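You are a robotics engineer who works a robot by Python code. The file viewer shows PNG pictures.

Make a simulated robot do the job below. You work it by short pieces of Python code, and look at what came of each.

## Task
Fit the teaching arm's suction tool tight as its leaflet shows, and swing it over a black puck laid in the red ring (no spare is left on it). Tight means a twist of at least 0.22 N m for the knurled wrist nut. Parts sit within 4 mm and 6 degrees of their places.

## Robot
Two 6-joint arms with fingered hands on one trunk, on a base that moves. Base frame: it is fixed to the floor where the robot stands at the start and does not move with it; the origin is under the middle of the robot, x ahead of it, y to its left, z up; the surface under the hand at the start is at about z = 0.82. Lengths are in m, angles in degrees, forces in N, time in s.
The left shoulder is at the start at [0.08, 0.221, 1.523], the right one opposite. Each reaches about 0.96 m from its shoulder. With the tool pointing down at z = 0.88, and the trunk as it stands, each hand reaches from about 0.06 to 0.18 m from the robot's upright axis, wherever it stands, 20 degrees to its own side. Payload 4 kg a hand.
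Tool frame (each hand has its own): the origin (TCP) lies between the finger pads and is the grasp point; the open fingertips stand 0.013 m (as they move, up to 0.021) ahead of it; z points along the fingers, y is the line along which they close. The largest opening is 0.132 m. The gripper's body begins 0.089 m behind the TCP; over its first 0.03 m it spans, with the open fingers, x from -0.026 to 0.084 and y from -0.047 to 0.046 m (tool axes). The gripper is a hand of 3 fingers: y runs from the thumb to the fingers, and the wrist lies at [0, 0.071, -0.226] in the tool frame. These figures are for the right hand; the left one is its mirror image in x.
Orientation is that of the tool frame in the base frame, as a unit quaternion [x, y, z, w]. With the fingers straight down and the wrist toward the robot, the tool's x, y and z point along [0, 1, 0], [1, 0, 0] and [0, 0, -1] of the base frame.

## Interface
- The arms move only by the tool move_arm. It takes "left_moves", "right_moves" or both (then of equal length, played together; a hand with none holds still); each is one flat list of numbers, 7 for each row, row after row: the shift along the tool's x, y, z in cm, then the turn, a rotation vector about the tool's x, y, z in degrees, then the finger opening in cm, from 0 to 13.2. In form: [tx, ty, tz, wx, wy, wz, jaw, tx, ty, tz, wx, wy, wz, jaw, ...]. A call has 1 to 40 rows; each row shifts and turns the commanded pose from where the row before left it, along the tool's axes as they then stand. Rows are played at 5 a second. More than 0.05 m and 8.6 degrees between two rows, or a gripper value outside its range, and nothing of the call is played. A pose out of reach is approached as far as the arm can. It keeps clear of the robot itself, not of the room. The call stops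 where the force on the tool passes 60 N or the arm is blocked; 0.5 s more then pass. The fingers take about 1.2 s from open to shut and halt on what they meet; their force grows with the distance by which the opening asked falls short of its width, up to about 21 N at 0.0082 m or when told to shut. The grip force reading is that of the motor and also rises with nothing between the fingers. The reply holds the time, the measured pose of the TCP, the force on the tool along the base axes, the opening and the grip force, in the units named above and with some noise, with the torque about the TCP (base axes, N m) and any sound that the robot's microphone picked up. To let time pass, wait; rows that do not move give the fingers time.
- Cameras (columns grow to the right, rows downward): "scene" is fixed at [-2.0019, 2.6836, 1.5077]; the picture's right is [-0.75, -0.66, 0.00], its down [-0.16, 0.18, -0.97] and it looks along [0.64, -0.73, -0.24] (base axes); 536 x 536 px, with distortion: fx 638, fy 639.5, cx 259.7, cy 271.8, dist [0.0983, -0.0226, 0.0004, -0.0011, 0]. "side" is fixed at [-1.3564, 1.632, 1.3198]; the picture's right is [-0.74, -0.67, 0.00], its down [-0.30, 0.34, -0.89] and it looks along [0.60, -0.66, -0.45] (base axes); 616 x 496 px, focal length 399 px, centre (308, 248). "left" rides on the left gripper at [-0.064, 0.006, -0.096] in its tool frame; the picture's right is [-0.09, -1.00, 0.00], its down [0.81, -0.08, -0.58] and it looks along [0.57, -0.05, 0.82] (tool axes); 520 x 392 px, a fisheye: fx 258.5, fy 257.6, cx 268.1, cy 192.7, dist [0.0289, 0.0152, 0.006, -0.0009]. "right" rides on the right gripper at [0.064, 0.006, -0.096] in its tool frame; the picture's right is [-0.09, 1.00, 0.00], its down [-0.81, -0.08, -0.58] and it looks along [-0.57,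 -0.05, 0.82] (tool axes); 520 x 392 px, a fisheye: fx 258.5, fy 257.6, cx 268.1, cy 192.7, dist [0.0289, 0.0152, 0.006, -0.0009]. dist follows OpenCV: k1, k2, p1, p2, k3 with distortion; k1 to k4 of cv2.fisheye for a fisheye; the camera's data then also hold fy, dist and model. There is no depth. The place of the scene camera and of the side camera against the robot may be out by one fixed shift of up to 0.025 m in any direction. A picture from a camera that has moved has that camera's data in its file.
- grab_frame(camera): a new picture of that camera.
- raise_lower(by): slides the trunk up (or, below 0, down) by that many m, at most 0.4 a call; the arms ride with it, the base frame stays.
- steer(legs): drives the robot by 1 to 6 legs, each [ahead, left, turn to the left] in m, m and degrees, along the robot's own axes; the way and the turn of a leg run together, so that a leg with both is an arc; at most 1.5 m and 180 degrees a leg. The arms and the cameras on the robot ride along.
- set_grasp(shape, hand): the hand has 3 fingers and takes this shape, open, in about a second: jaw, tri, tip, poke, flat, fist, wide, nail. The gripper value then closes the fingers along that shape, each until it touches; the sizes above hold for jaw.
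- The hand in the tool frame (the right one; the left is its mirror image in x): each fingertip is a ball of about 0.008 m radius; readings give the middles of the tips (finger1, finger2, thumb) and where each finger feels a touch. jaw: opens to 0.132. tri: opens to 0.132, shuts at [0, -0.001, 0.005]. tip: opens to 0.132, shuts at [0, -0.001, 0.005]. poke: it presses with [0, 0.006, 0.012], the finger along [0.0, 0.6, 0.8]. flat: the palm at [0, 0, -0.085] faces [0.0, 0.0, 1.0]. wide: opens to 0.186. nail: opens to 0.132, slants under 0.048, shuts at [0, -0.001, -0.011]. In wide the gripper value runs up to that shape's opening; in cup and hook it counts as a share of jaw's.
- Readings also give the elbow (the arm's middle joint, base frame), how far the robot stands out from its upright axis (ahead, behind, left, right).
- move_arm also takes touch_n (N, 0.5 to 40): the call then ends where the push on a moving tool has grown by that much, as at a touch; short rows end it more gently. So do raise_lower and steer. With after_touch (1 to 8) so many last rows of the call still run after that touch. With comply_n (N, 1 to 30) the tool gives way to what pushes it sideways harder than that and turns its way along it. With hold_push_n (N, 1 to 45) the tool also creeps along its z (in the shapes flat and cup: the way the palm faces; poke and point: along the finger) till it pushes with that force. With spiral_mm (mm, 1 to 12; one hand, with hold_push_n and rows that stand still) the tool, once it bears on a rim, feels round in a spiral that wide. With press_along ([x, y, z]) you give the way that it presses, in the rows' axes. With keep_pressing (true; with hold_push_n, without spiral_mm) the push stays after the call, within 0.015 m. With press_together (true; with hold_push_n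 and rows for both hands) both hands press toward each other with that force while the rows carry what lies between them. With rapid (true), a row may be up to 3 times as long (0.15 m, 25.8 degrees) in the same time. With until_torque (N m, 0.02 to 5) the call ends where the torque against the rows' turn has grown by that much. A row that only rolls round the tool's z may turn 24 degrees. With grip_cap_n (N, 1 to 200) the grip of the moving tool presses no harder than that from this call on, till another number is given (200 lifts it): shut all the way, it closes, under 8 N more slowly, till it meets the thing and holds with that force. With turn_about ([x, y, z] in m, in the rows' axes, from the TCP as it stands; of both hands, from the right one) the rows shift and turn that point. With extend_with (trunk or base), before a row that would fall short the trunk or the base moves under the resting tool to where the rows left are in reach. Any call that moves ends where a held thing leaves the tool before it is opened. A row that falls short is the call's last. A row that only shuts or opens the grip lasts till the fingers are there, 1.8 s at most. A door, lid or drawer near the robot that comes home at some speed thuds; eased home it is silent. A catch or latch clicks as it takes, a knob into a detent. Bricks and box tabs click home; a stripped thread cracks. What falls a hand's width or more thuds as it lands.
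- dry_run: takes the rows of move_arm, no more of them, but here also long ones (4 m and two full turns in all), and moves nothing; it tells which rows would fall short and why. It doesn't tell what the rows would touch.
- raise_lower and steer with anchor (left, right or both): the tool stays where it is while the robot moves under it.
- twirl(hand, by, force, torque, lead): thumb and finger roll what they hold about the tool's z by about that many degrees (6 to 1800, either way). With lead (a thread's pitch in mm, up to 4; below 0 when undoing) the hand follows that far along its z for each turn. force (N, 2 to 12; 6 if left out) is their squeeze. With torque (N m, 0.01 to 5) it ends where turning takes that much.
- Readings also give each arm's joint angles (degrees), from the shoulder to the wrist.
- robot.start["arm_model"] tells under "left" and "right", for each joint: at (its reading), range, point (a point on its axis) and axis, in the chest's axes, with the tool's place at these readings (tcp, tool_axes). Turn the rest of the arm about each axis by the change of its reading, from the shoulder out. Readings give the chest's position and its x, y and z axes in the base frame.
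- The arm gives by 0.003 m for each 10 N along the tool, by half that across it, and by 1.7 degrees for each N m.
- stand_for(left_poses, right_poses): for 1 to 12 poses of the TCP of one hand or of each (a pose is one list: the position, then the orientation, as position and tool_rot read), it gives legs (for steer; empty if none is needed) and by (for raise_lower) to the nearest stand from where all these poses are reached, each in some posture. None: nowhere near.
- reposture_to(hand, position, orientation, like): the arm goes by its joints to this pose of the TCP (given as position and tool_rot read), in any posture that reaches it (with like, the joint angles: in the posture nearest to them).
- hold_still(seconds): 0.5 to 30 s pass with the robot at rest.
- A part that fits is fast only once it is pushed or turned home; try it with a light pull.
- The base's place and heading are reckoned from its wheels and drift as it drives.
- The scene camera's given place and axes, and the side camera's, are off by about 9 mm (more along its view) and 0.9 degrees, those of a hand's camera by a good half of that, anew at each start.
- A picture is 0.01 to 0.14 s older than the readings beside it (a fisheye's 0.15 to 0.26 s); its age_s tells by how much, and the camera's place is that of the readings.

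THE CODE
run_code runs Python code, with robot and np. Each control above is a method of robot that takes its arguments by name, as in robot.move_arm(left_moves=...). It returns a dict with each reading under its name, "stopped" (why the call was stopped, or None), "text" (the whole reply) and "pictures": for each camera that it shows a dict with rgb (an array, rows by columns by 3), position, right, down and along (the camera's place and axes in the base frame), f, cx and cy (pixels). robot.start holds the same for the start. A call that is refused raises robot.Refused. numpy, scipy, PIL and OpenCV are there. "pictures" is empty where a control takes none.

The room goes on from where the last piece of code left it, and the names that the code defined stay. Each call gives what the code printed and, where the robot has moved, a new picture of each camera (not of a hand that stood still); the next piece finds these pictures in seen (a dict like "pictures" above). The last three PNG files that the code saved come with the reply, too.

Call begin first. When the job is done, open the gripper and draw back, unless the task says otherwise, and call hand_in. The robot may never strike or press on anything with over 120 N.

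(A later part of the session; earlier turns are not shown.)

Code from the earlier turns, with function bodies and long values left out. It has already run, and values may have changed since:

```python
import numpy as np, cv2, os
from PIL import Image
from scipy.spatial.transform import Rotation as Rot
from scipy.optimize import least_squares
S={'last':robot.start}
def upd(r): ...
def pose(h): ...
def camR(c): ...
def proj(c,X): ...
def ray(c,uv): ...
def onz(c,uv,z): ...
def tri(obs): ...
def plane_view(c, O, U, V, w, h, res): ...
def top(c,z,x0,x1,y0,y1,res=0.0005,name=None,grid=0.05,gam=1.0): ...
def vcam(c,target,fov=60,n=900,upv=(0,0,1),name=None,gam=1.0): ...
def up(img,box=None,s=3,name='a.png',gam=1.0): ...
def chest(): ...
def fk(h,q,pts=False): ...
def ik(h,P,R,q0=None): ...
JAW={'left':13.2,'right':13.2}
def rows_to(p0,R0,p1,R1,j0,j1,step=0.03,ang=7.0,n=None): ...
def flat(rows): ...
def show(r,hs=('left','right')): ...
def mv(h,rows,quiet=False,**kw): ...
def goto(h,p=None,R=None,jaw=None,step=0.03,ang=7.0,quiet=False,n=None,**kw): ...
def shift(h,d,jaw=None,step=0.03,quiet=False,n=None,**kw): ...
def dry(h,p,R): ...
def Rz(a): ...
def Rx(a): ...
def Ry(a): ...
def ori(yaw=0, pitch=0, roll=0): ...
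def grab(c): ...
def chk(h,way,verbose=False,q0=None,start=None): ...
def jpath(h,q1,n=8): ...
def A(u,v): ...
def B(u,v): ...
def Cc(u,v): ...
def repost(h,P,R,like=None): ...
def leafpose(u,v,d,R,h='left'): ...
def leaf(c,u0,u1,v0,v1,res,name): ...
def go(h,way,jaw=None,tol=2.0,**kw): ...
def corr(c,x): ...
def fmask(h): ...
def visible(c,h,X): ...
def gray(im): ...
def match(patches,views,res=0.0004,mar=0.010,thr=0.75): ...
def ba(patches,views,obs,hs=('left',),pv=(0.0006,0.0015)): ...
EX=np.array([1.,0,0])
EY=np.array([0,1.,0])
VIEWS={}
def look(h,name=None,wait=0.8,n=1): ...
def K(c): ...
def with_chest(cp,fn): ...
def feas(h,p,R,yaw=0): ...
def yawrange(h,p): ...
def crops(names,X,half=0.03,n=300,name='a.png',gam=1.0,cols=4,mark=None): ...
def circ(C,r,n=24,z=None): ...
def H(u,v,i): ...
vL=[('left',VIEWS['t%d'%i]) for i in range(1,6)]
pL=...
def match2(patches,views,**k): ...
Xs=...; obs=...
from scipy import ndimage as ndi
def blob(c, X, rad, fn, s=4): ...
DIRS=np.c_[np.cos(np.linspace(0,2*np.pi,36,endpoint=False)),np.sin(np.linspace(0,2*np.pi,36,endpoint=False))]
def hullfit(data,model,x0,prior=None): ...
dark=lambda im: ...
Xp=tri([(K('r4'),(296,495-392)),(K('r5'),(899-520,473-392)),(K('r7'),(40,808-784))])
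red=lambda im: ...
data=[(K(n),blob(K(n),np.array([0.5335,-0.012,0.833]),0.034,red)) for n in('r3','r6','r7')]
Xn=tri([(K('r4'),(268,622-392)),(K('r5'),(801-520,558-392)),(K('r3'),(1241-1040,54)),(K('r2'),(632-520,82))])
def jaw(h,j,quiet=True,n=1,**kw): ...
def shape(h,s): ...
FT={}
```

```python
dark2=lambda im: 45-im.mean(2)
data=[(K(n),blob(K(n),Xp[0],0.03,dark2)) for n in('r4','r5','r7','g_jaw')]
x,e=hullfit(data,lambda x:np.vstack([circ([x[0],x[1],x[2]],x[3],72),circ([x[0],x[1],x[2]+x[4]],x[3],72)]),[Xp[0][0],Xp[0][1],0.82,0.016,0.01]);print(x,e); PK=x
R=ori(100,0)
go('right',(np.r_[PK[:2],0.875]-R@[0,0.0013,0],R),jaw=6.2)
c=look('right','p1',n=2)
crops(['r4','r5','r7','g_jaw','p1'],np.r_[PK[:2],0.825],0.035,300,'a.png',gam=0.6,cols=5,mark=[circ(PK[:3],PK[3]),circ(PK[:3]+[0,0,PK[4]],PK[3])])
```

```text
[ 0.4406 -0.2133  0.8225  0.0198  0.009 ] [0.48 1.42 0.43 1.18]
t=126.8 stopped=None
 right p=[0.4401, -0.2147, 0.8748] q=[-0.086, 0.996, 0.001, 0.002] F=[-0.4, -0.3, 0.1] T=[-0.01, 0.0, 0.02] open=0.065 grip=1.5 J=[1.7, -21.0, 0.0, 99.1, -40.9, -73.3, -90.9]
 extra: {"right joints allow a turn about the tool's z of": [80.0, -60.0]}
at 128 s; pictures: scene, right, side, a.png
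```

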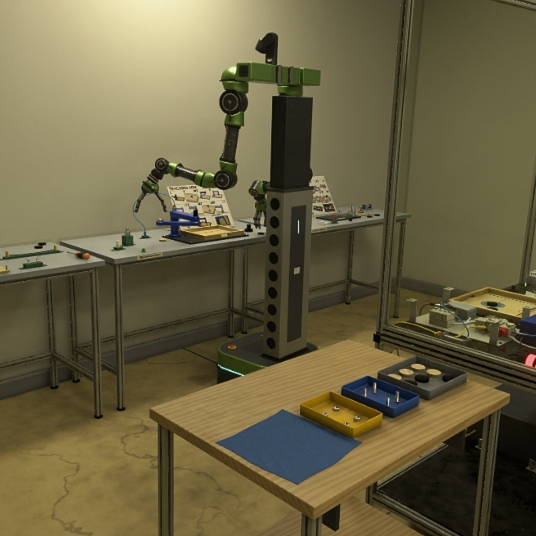

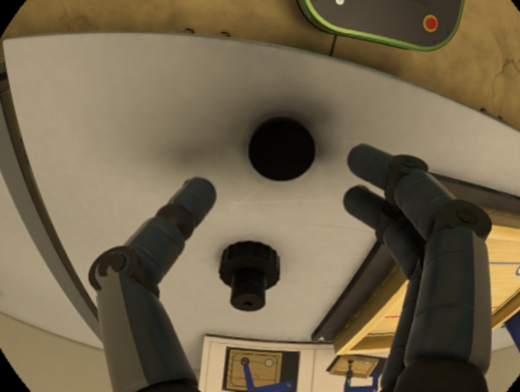

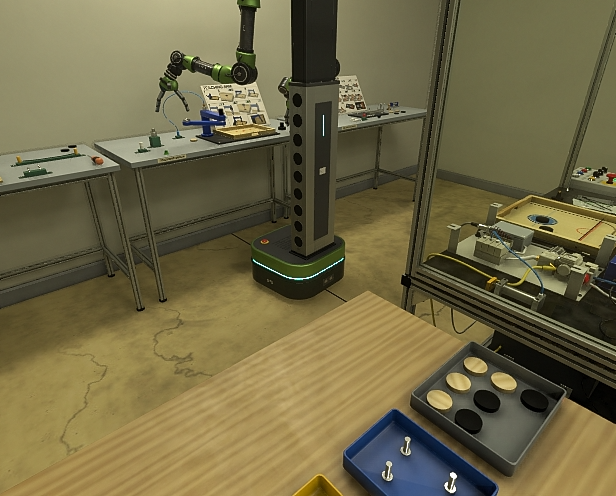

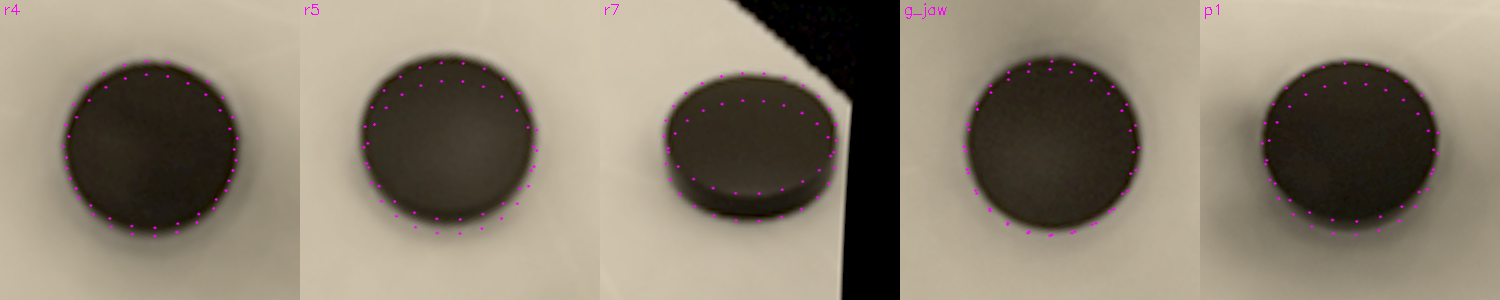

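```python
R=ori(100,0)
p=np.r_[PK[:2]+[0.0008,0],0.845]-R@[0,0.0013,0]
go('right',(p,R),jaw=5.6,quiet=True)
r=shift('right',[0,0,-0.02],step=0.002,touch_n=2.0); print(r['text'][:900])
r=upd(robot.hold_still(seconds=0.6)); show(r,('right',)); print(r['right_fingertips'])
```

```text
t=130.6 stopped=stopped in row 8 (right hand): the force on the tool changed by as much as was asked; the commanded pose now lies on the row's line, as far along as the tool got
 right p=[0.4409, -0.2144, 0.8346] q=[-0.087, 0.996, 0.002, -0.001] F=[-0.3, -0.8, 1.4] T=[0.05, 0.0, 0.0] open=0.0555 grip=0.1 J=[1.8, -18.6, 0.0, 90.3, -42.3, -68.6, -86.5]
 extra: {'right_touch': [[0.012, 0.0357, 0.0145], [-0.0111, 0.0362, 0.014], None], "right joints allow a turn about the tool's z of": [290.0, -50.0], 'stopped in row 8 (right hand)': "the force on the tool changed by as much as was asked; the commanded pose now lies on the row's line, as far along as the tool got"}
clock: 130.6
left_position: [0.5814, 0.519, 1.0206]
left_tool_rot: [0.954, -0.299, -0.001, 0.003]
left_ft_force: [-0.1, 0.0, 0.2]
left_torque: [0.04, 0.02, -0.03]
left_opening: 0.1317
left_grip_force: 0.0
left_shape: jaw
left_fingertips: [[-0.0121, 0.0737, 0.0046], [0.013, 0.0731, 0.0049], [0.0007, -0.0745, 0.0044]]
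left_joint angles: [24.9, 0.2, 0.0, 104.6, -19.8, -70.3, -149.0]
left_elbow: [0.2301, 0.3201, 1.1958]
right_position: [0.4409, -0.2144, 0.8346]
right_tool_rot: [-0.087, 0.996, 0.002, -0.001]
right_ft_force: [-0.3, -0.8, 1.4]
right_torque: [0.05, 0.0, 0.0]
right_opening: 0.0555
right_grip_force: 0.1
right_shape: jaw
right_fingertips: [[0.0128, 0.0362, 0.0048], [-0.0117, 0.0365, 0.0054], [0.0, -0.0355, 0.0036]]
right_touch: [[0.012, 0.0357, 0.0145], [-0.0111, 0.0362, 0.014], -]
right_joint angles: [1.8, -18.6, 0.0, 90.3, -42.3, -68.6, -86.5]
right_elbow: [0.1184, -0.1373, 1.203
t=131.2 stopped=None
 right p=[0.4413, -0.2138, 0.835] q=[-0.087, 0.996, 0.001, -0.001] F=[0.3, -0.6, 0.9] T=[0.04, 0.03, 0.0] open=0.0555 grip=0.0 J=[1.5, -18.5, 0.0, 90.2, -42.4, -68.8, -86.3]
 extra: {'left_mean force': [-0.04, -0.11, 0.13], 'right_mean force': [-0.06, -0.33, 1.43], 'right_touch': [[0.0117, 0.0353, 0.0138], [-0.011, 0.0359, 0.014], None]}
[[0.0128, 0.0362, 0.0048], [-0.0117, 0.0365, 0.0054], [0.0, -0.0355, 0.0036]]
at 131 s; pictures: scene, right, side
```

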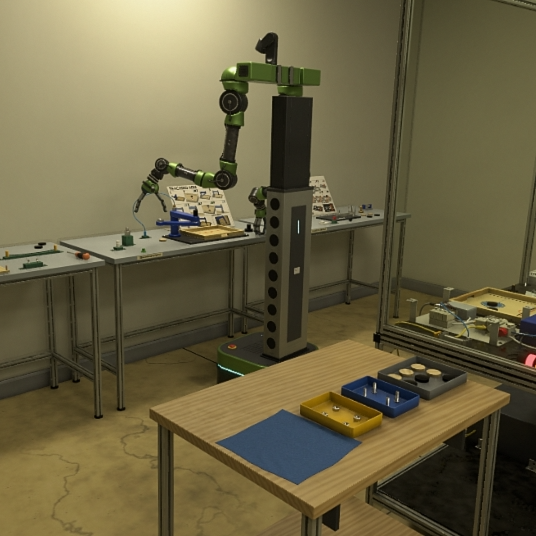

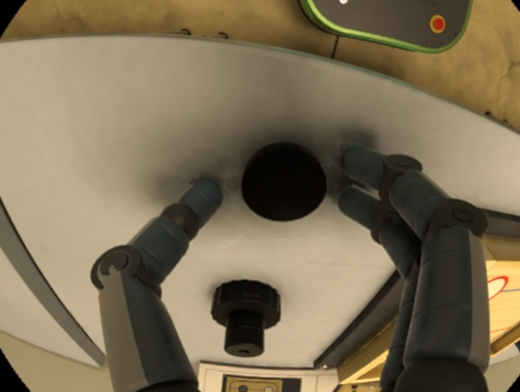

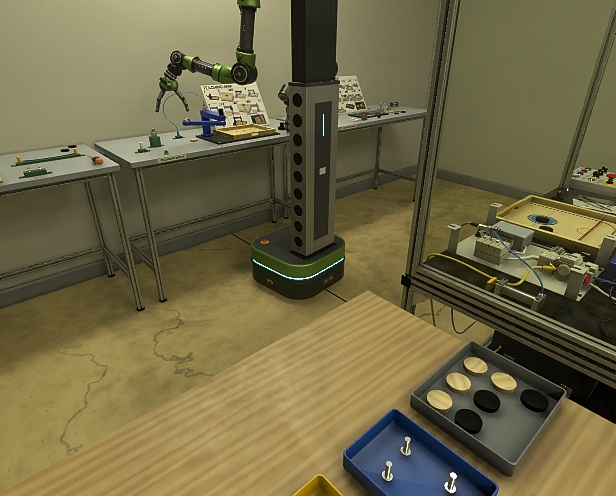

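```python
ZT=0.8208
c=look('right','p2',wait=0,n=3)
up(c,(170,110,420,370),4,'a.png',gam=0.5)
data=[(K(n),blob(K(n),Xp[0],0.026,lambda im:32-im.mean(2))) for n in('p2',)]
print(hullfit(data,lambda x:np.vstack([circ([x[0],x[1],ZT],x[2],72),circ([x[0],x[1],ZT+x[3]],x[2],72)]),[Xp[0][0],Xp[0][1],0.02,0.01]))
data=[(K(n),blob(K(n),Xp[0],0.03,dark2)) for n in('r7',)]
print(hullfit(data,lambda x:np.vstack([circ([x[0],x[1],ZT],x[2],72),circ([x[0],x[1],ZT+x[3]],x[2],72)]),[Xp[0][0],Xp[0][1],0.02,0.01]))
```

```text
(array([ 0.4425, -0.2115,  0.0209,  0.0079]), array([0.37]))
(array([ 0.4401, -0.2142,  0.0197,  0.0092]), array([0.12]))
at 131 s; pictures: a.png
```

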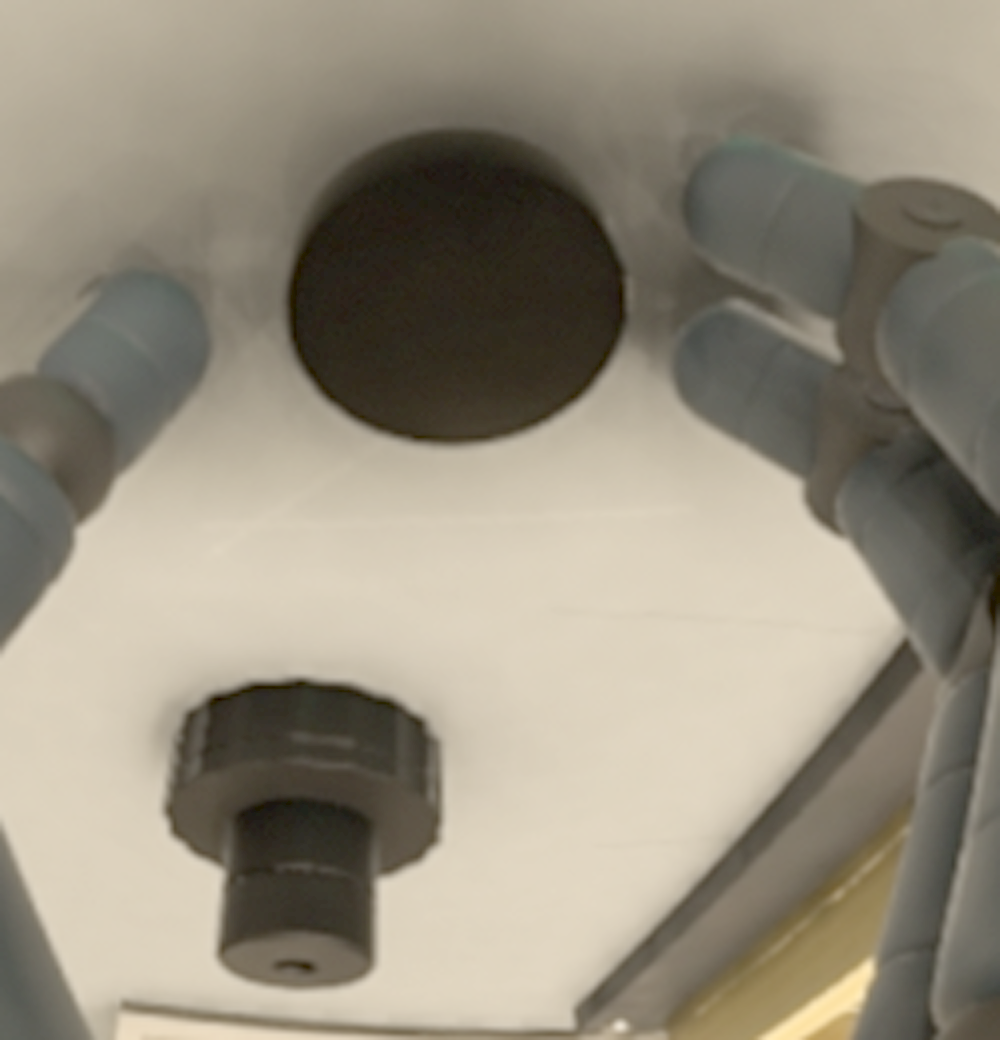

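```python
r=mv('right',[[0,0,0,-1.2,0,0,5.6]],quiet=True)
print(r['right_ft_force'],r.get('right_touch'),r['right_fingertips'])
r=mv('right',[[0,0,0,0,0,0,0]],grip_cap_n=7,hold_push_n=3); print(r['right_fingertips'])
r=upd(robot.hold_still(seconds=0.6)); show(r,('right',)); print(r['right_fingertips'])
```

```text
[-1.6, 0.4, 2.7] [None, None, [-0.0006, -0.0385, 0.0143]] [[0.0125, 0.0352, 0.0051], [-0.0127, 0.0368, 0.0061], [0.0, -0.0355, 0.0036]]
t=133.7 stopped=None
 right p=[0.4433, -0.2153, 0.8337] q=[-0.088, 0.996, 0.01, -0.002] F=[0.3, 0.5, 1.6] T=[-0.04, 0.01, -0.01] open=0.036 grip=7.3 J=[2.7, -18.3, 0.0, 90.3, -41.2, -68.3, -87.9]
 extra: {'right_touch': [[0.0092, 0.0204, 0.0048], [-0.0087, 0.0191, 0.0053], [-0.0001, -0.0212, 0.0053]], "right joints allow a turn about the tool's z of": [290.0, -50.0]}
[[0.0118, 0.0249, 0.006], [-0.0125, 0.0254, 0.0054], [0.0, -0.0268, 0.0029]]
t=134.3 stopped=None
 right p=[0.4433, -0.2153, 0.834] q=[-0.088, 0.996, 0.01, -0.002] F=[0.7, -1.1, 1.0] T=[-0.04, -0.04, -0.01] open=0.0352 grip=7.1 J=[2.7, -18.4, 0.0, 90.4, -41.2, -68.3, -88.0]
 extra: {'left_mean force': [0.08, -0.03, -0.02], 'right_mean force': [0.33, -0.08, 1.74], 'right_touch': [[0.0094, 0.0191, 0.0046], [-0.0084, 0.0182, 0.0049], [-0.0004, -0.021, 0.0065]]}
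[[0.0118, 0.0249, 0.006], [-0.0125, 0.0254, 0.0054], [0.0003, -0.0264, 0.0037]]
at 134 s; pictures: scene, right, side
```

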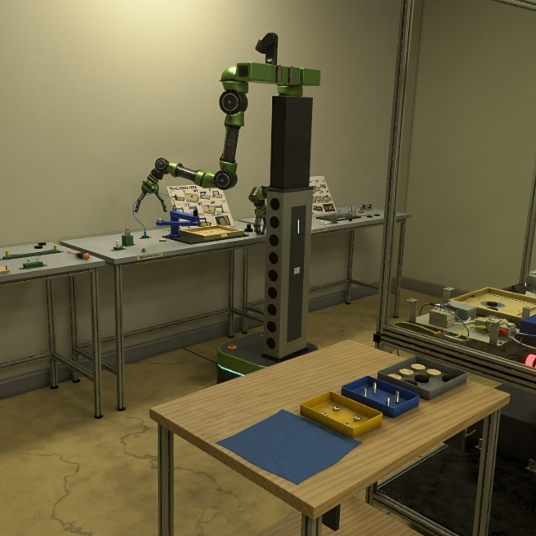

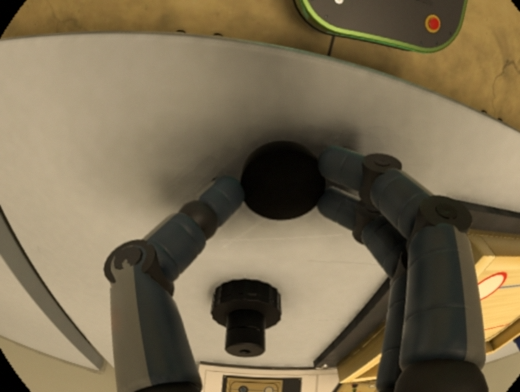

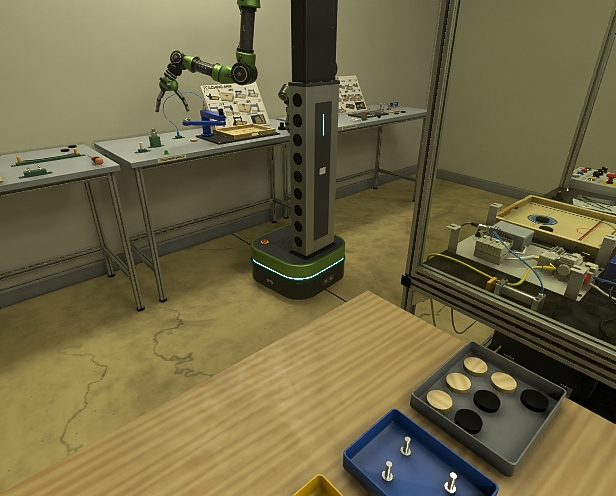

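```python
c=look('right','p3',wait=0,n=2)
r=shift('right',[0,0,0.007],step=0.0035)
c=look('right','p4',wait=1.0,n=2); r=S['last']; show(r,('right',)); print(r['right_fingertips'])
Image.fromarray(np.hstack([up(VIEWS[n],(200,110,370,250),4,None,gam=0.5) for n in('p3','p4')])).save('a.png')
```

```text
t=135.3 stopped=None
 right p=[0.4406, -0.2142, 0.8411] q=[-0.087, 0.996, 0.011, -0.002] F=[0.2, -0.2, 1.2] T=[-0.03, 0.0, 0.01] open=0.0345 grip=7.0 J=[2.7, -18.9, 0.0, 91.9, -40.8, -69.1, -88.8]
 extra: {'right_touch': [[0.0095, 0.0199, 0.0053], [-0.0087, 0.019, 0.0054], [0.0002, -0.0192, 0.0044]], "right joints allow a turn about the tool's z of": [290.0, -50.0]}
t=136.3 stopped=None
 right p=[0.4408, -0.2143, 0.8413] q=[-0.087, 0.996, 0.011, -0.002] F=[0.2, 0.4, -0.5] T=[0.03, 0.02, 0.01] open=0.0345 grip=7.5 J=[2.7, -18.8, 0.0, 91.9, -40.8, -69.1, -88.8]
 extra: {'left_mean force': [-0.02, -0.26, 0.34], 'right_mean force': [-0.3, -0.06, -0.14], 'right_touch': [[0.0086, 0.0203, 0.005], [-0.009, 0.0198, 0.0052], [0.0, -0.0189, 0.0031]]}
[[0.0118, 0.0249, 0.006], [-0.0125, 0.0254, 0.0054], [0.0003, -0.0264, 0.0037]]
at 136 s; pictures: scene, right, side, a.png
```

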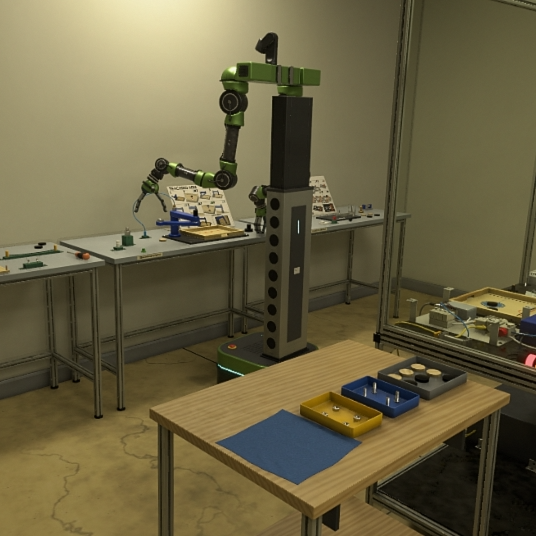

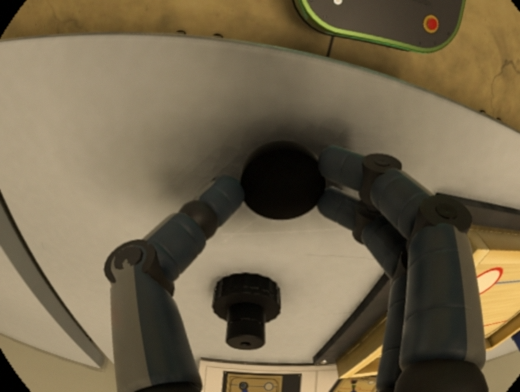

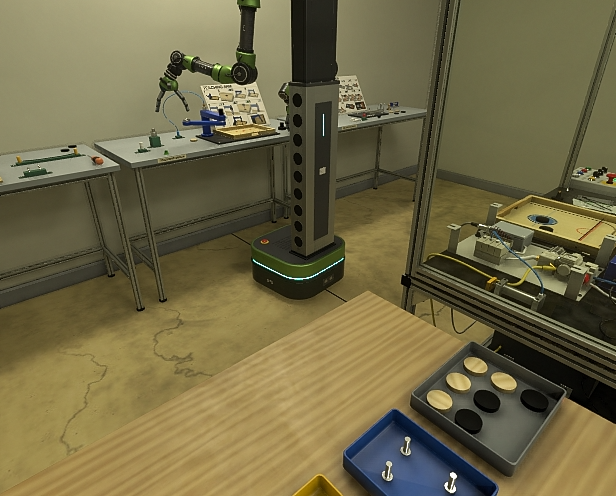

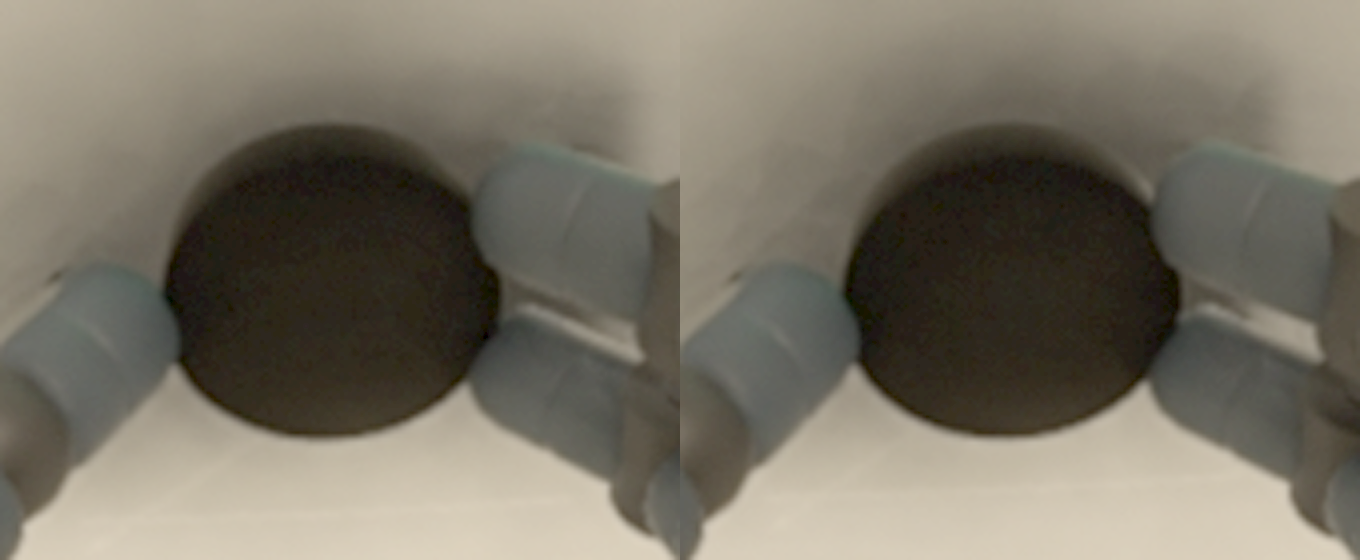

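```python
p,R=pose('right')
RING=np.array([0.5385,-0.0065,0.835])
go('right',[([0.441,-0.214,0.895],R),(np.r_[RING[:2],0.895]-R@[0,0.0013,0],R)],step=0.02)
c=look('right','p5',n=2)
up(c,None,2,'a.png',gam=0.7)
```

```text
t=140.4 stopped=None
 right p=[0.541, -0.0077, 0.8925] q=[-0.087, 0.996, 0.01, -0.002] F=[0.4, -0.5, 1.2] T=[0.0, 0.01, 0.0] open=0.0348 grip=6.6 J=[-30.8, 1.5, 0.0, 82.1, -36.2, -97.8, -69.4]
 extra: {'right_touch': [[0.0092, 0.0192, 0.0059], [-0.0096, 0.019, 0.0044], [-0.0003, -0.0201, 0.0042]], "right joints allow a turn about the tool's z of": [40.0, -90.0]}
at 141 s; pictures: scene, right, side, a.png
```

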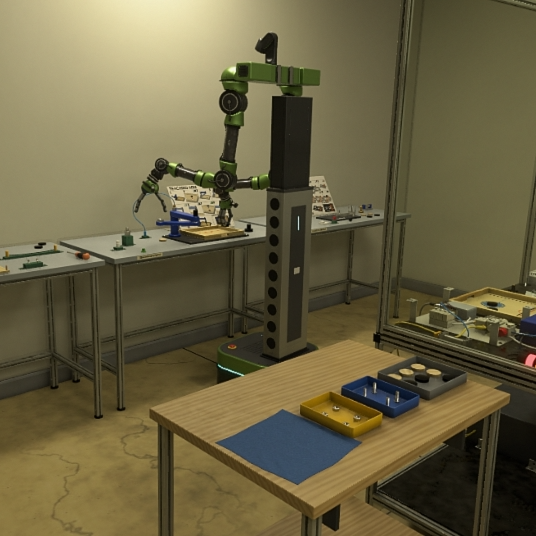

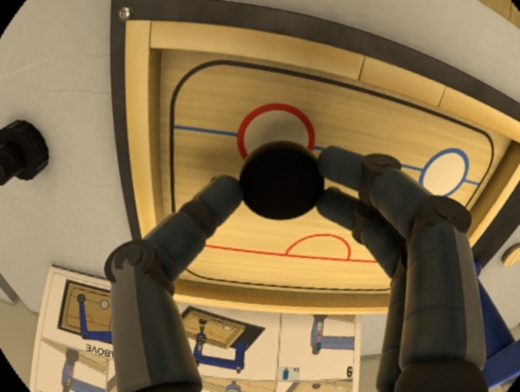

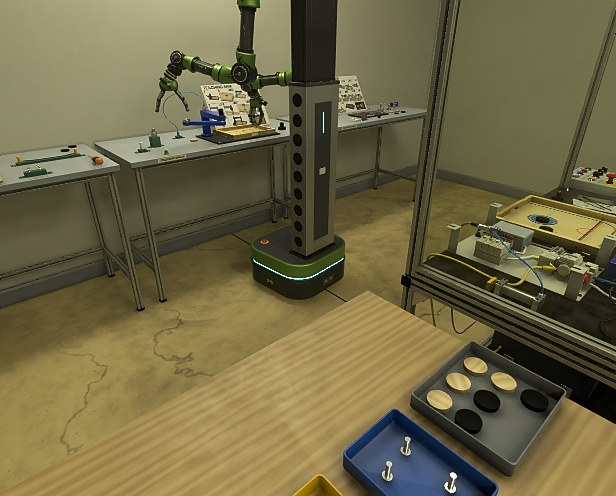

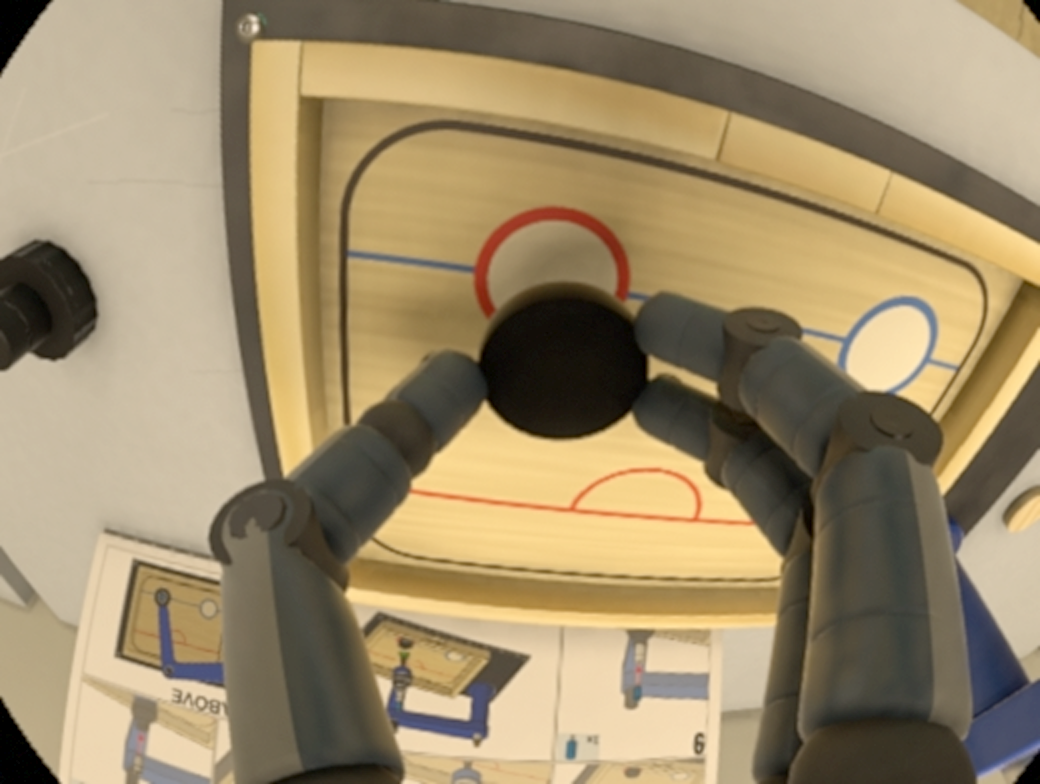

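```python
def fine(h,p,R=None,tol=0.0004,it=3,wait=0.6,**kw):
    for i in range(it):
        upd(robot.hold_still(seconds=wait)); p0,R0=pose(h); Rr=R0 if R is None else R
        if np.linalg.norm(p0-p)<tol and np.degrees(np.linalg.norm(Rot.from_matrix(R0.T@Rr).as_rotvec()))<0.35: break
        r=goto(h,p,Rr,quiet=True,**kw)
        if r['stopped']: break
    return pose(h)
def sample(c,X,chan=None):
    uv=proj(c,X); im=c['rgb'].astype(np.float32)
    return np.stack([ndi.map_coordinates(im[...,k],[uv[:,1],uv[:,0]],order=1,mode='nearest') for k in range(3)],1)
def edges(c,C,r,fn,sign,angs,w=0.004,ax=(EX,EY),thr=3):
    # radial search in the circle's plane; returns pixel coords of the strongest signed step of fn
    out=[];ts=np.linspace(-w,w,41)
    for a in np.radians(angs):
        d=np.cos(a)*ax[0]+np.sin(a)*ax[1]; X=np.array(C)+np.outer(r+ts,d); v=ndi.gaussian_filter1d(fn(sample(c,X)),1.5); g=sign*np.gradient(v); i=g[2:-2].argmax()+2
        if g[i]*10<thr or i in(2,38): continue
        den=g[i-1]-2*g[i]+g[i+1]; t=ts[i]+(0 if den==0 else (g[i-1]-g[i+1])/(2*den))*(ts[1]-ts[0]); out.append(proj(c,np.array(C)+(r+t)*d)[0])
    return np.array(out)
def circfit(data,x0,free=(0,1,3)):
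    # data: [(cam,uv)], x=[cx,cy,z,r]; horizontal circle
    x0=np.array(x0,float); rays=[[ray(c,u) for u in uv] for c,uv in data]
    O=np.array([o for rr in rays for o,d in rr]); D=np.array([d for rr in rays for o,d in rr])
    def f(y):
        x=x0.copy(); x[list(free)]=y; P=O+D*((x[2]-O[:,2])/D[:,2])[:,None]; return (np.hypot(P[:,0]-x[0],P[:,1]-x[1])-x[3])*1000
    s=least_squares(f,x0[list(free)],loss='soft_l1',f_scale=0.2,x_scale=0.001); x=x0.copy(); x[list(free)]=s.x
    return x,round(float(np.median(np.abs(s.fun))),2),len(O)
redf=lambda v:(v[:,0]-v[:,1])/(v[:,0]+20)*255
lum=lambda v:v.mean(1)
c=K('p5'); uv=edges(c,RING,0.0262,redf,-1,np.arange(80,290,6),w=0.003)
for z in(0.833,0.835,0.837): print(circfit([(c,uv)],[*RING[:2],z,0.026]))
print(pose('right'))
p,R=pose('right')
fine('right',np.r_[RING[:2],0.858]-R@[0,0.0013,0],R)
c=K(look('right','p6',n=2)); print(pose('right'))
up(c,(190,90,380,250),5,'a.png',gam=0.6)
```

```text
(array([ 0.5421, -0.0069,  0.833 ,  0.0259]), 0.16, 24)
(array([ 0.5413, -0.0071,  0.835 ,  0.0256]), 0.16, 24)
(array([ 0.5404, -0.0073,  0.837 ,  0.0252]), 0.16, 24)
(array([ 0.5408, -0.008 ,  0.8925]), array([[-0.9848, -0.1733, -0.0057],
       [-0.1734,  0.9847,  0.0196],
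       [ 0.0022,  0.0203, -0.9998]]))
(array([ 0.5377, -0.0071,  0.8585]), array([[-0.9848, -0.1733, -0.0057],
       [-0.1734,  0.9847,  0.0196],
       [ 0.0022,  0.0203, -0.9998]]))
at 146 s; pictures: scene, right, side, a.png
```

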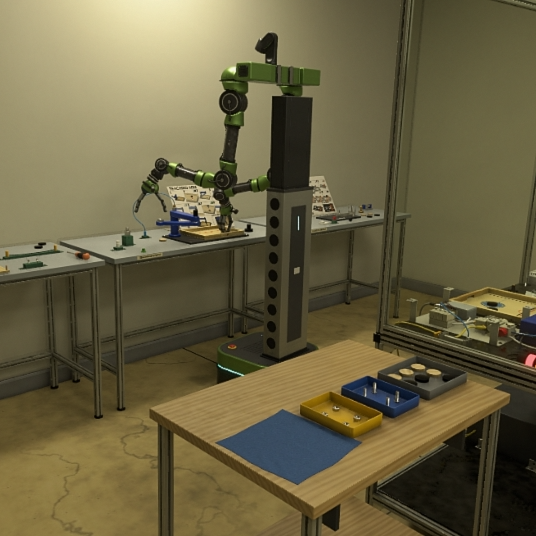

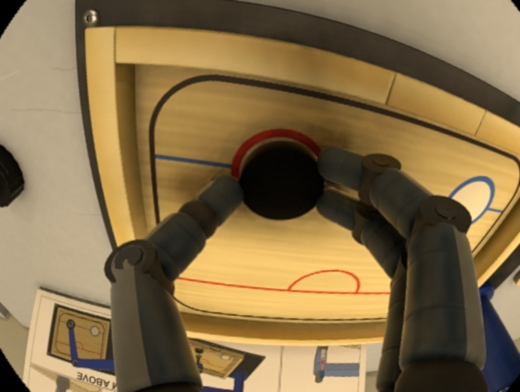

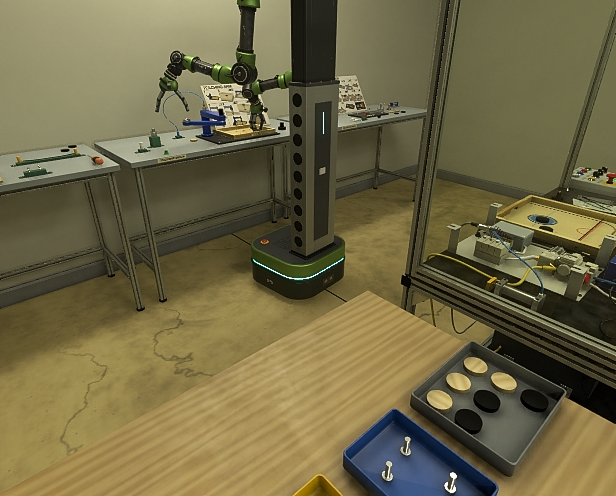

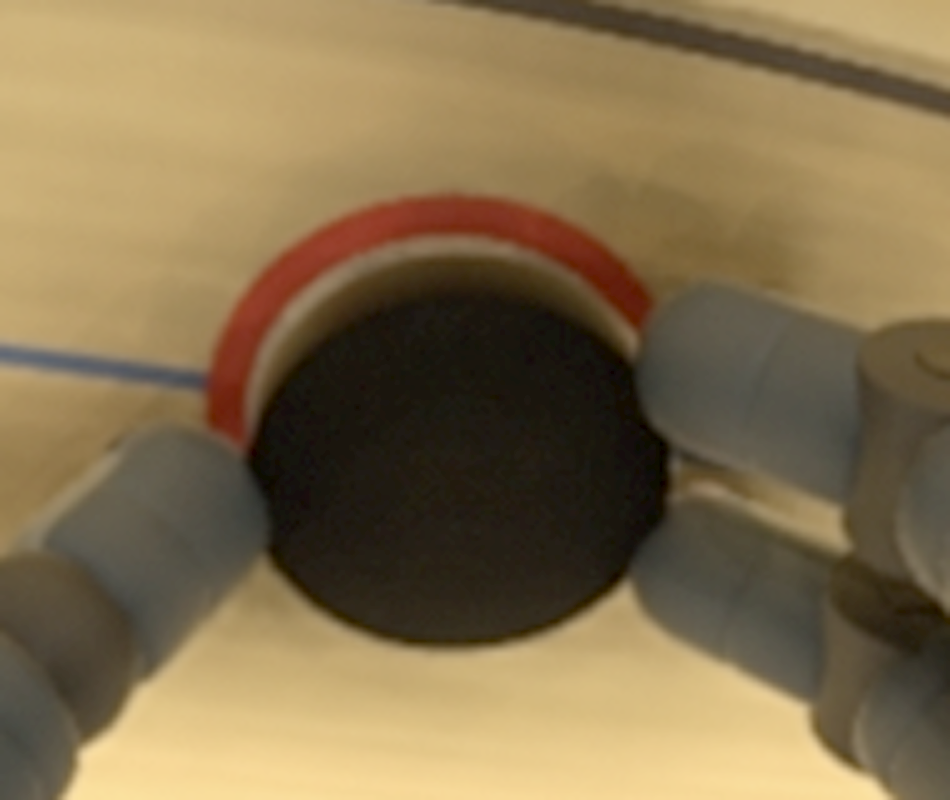

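```python
c=K('p6'); c5=K('p5')
uv=edges(c,np.array([0.542,-0.007,0.833]),0.026,redf,-1,np.arange(125,280,5),w=0.003)
uv5=edges(c5,np.array([0.542,-0.007,0.833]),0.026,redf,-1,np.arange(80,290,5),w=0.003)
print(circfit([(c,uv),(c5,uv5)],[0.542,-0.007,0.833,0.026],(0,1,2,3)))
for z in(0.831,0.833,0.835): print(circfit([(c,uv)],[0.542,-0.007,z,0.026],(0,1)))
p,R=pose('right'); zb=p[2]-0.0132
ub=edges(c,np.array([0.539,-0.005,zb]),0.02,lum,1,np.arange(150,240,5),w=0.002)
ut=edges(c,np.array([0.539,-0.005,zb+.009]),0.02,lum,1,np.arange(-30,50,5),w=0.004)
for dz in(0.008,0.009,0.010):print('top',dz,circfit([(c,ut)],[0.539,-0.005,zb+dz,0.02],(0,1)))
print('bottom',circfit([(c,ub)],[0.539,-0.005,zb,0.02],(0,1)))
```

```text
(array([ 0.5439, -0.0071,  0.8306,  0.0266]), 0.2, 73)
(array([ 0.5432, -0.0079,  0.831 ,  0.026 ]), 0.16, 31)
(array([ 0.5425, -0.008 ,  0.833 ,  0.026 ]), 0.08, 31)
(array([ 0.5418, -0.008 ,  0.835 ,  0.026 ]), 0.07, 31)
top 0.008 (array([ 0.539 , -0.0076,  0.8533,  0.02  ]), 0.05, 16)
top 0.009 (array([ 0.5382, -0.0078,  0.8543,  0.02  ]), 0.05, 16)
top 0.01 (array([ 0.5373, -0.008 ,  0.8553,  0.02  ]), 0.05, 16)
bottom (array([ 0.5381, -0.0068,  0.8453,  0.02  ]), 0.46, 17)
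at 146 s; pictures: none, as the robot has not moved
```

```python
p,R=pose('right')
fine('right',p+[0.004,-0.0005,-0.005],R)
r=shift('right',[0,0,-0.014],step=0.001,touch_n=1.5)
c=K(look('right','p7',n=2)); show(S['last'],('right',))
up(c,(190,100,380,260),5,'a.png',gam=0.6)
```

```text
t=150.8 stopped=stopped in row 4 (right hand): the force on the tool changed by as much as was asked; the commanded pose now lies on the row's line, as far along as the tool got
 right p=[0.5409, -0.0089, 0.851] q=[-0.088, 0.996, 0.01, -0.002] F=[0.0, 0.2, -0.4] T=[0.0, -0.01, -0.02] open=0.0348 grip=6.9 J=[-30.5, 3.5, 0.0, 72.5, -35.9, -91.4, -65.2]
 extra: {'right_touch': [[0.0095, 0.0195, 0.0046], [-0.0093, 0.0183, 0.0054], [-0.0009, -0.0202, 0.004]], "right joints allow a turn about the tool's z of": [250.0, -90.0], 'stopped in row 4 (right hand)': "the force on the tool changed by as much as was asked; the commanded pose now lies on the row's line, as far along as the tool got"}
t=151.6 stopped=None
 right p=[0.5409, -0.009, 0.8506] q=[-0.088, 0.996, 0.01, -0.002] F=[0.0, 0.3, 1.3] T=[-0.06, 0.01, -0.01] open=0.0348 grip=7.0 J=[-30.5, 3.5, 0.0, 72.3, -35.9, -91.3, -65.1]
 extra: {'left_mean force': [-0.21, 0.08, 0.01], 'right_mean force': [-0.42, 0.28, 0.33], 'right_touch': [[0.0088, 0.0192, 0.005], [-0.0089, 0.0192, 0.0045], [0.0005, -0.0219, 0.0048]]}
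at 152 s; pictures: scene, right, side, a.png
```

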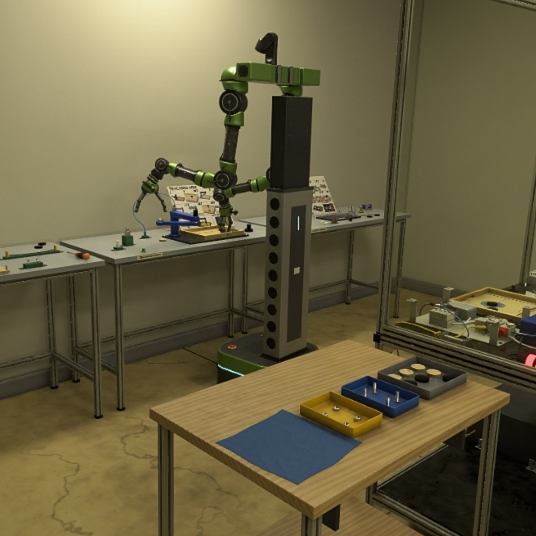

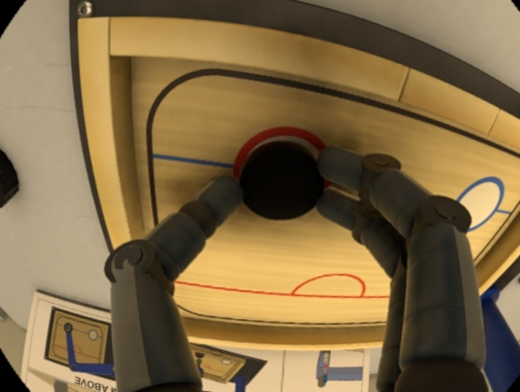

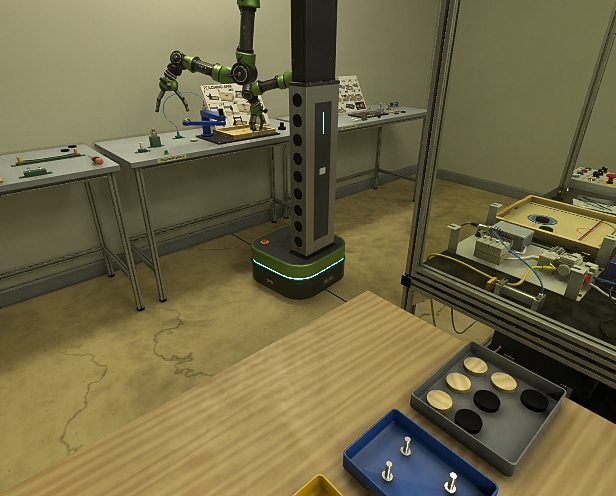

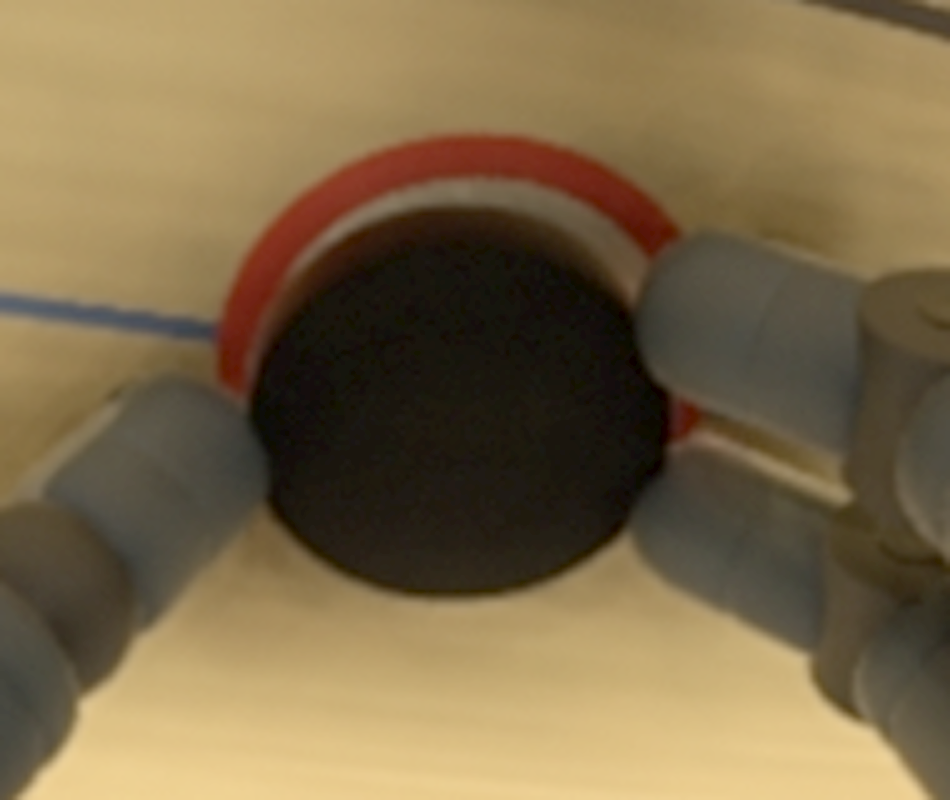

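```python
shift('right',[0,0.0016,0.0],quiet=True)
r=shift('right',[0,0,-0.008],step=0.001,touch_n=3)
c=K(look('right','p7',n=2)); show(S['last'],('right',))
up(c,(190,100,380,260),5,'a.png',gam=0.6)
```

```text
t=153.8 stopped=stopped in row 5 (right hand): the force on the tool changed by as much as was asked; the commanded pose now lies on the row's line, as far along as the tool got
 right p=[0.5404, -0.0063, 0.8514] q=[-0.088, 0.996, 0.01, -0.002] F=[-0.1, 0.0, -0.3] T=[-0.01, 0.0, 0.0] open=0.0353 grip=6.9 J=[-30.8, 3.7, 0.0, 72.1, -35.8, -91.5, -64.9]
 extra: {'right_touch': [[0.0086, 0.0188, 0.0039], [-0.0094, 0.0188, 0.0051], [-0.0001, -0.0183, 0.004]], "right joints allow a turn about the tool's z of": [250.0, -90.0], 'stopped in row 5 (right hand)': "the force on the tool changed by as much as was asked; the commanded pose now lies on the row's line, as far along as the tool got"}
t=154.6 stopped=None
 right p=[0.5403, -0.0064, 0.8514] q=[-0.088, 0.996, 0.01, -0.002] F=[0.6, 1.6, -0.6] T=[0.01, -0.03, 0.04] open=0.0353 grip=7.0 J=[-30.8, 3.7, 0.0, 72.2, -35.8, -91.5, -64.9]
 extra: {'left_mean force': [0.12, -0.2, -0.01], 'right_mean force': [0.0, 0.1, -0.08], 'right_touch': [[0.0084, 0.0186, 0.0046], [-0.0085, 0.0192, 0.0051], [0.0001, -0.0193, 0.0041]]}
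at 155 s; pictures: scene, side, a.png
```

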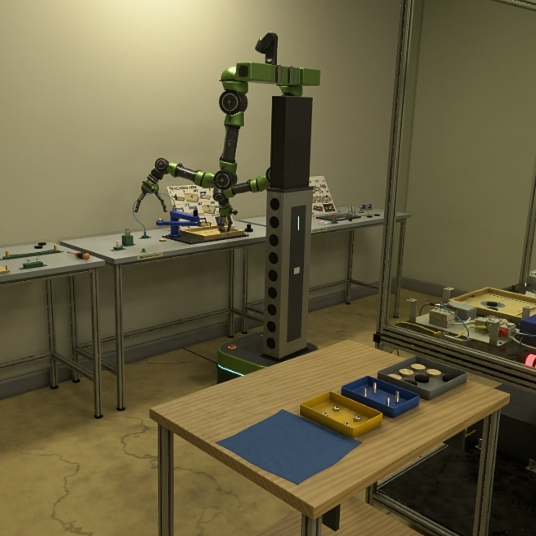

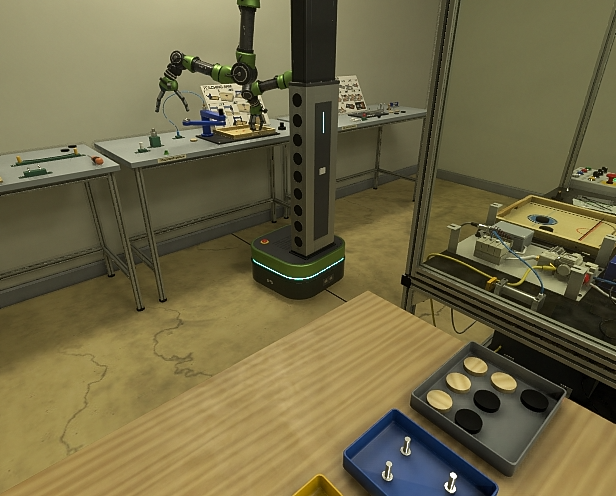

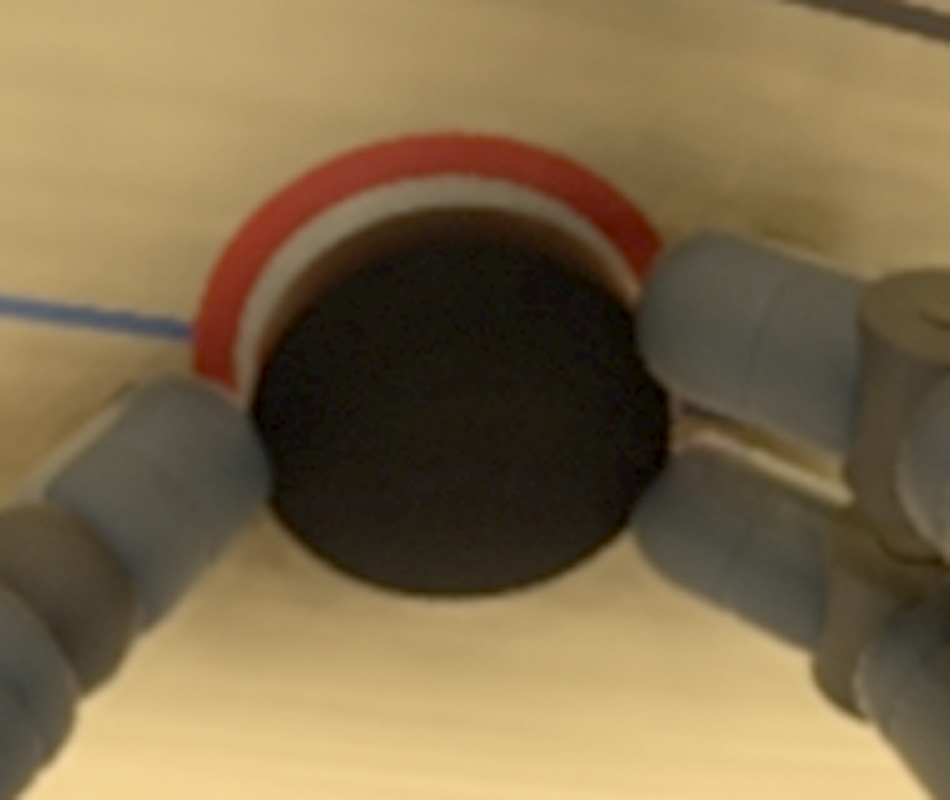

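```python
shift('right',[-0.0002,-0.0004,-0.0007],quiet=True)
jaw('right',4.6); jaw('right',5.6)
shift('right',[0,0,0.04],step=0.01,quiet=True)
R=ori(100,0)
go('right',([0.58,0.0,0.93],R),jaw=13.2,quiet=True); c=K(look('right','p8',n=3))
top(c,0.837,0.49,0.59,-0.06,0.04,0.000125,'a.png',grid=0.01,gam=0.7)
```

```text
at 161 s; pictures: scene, right, side, a.png
```

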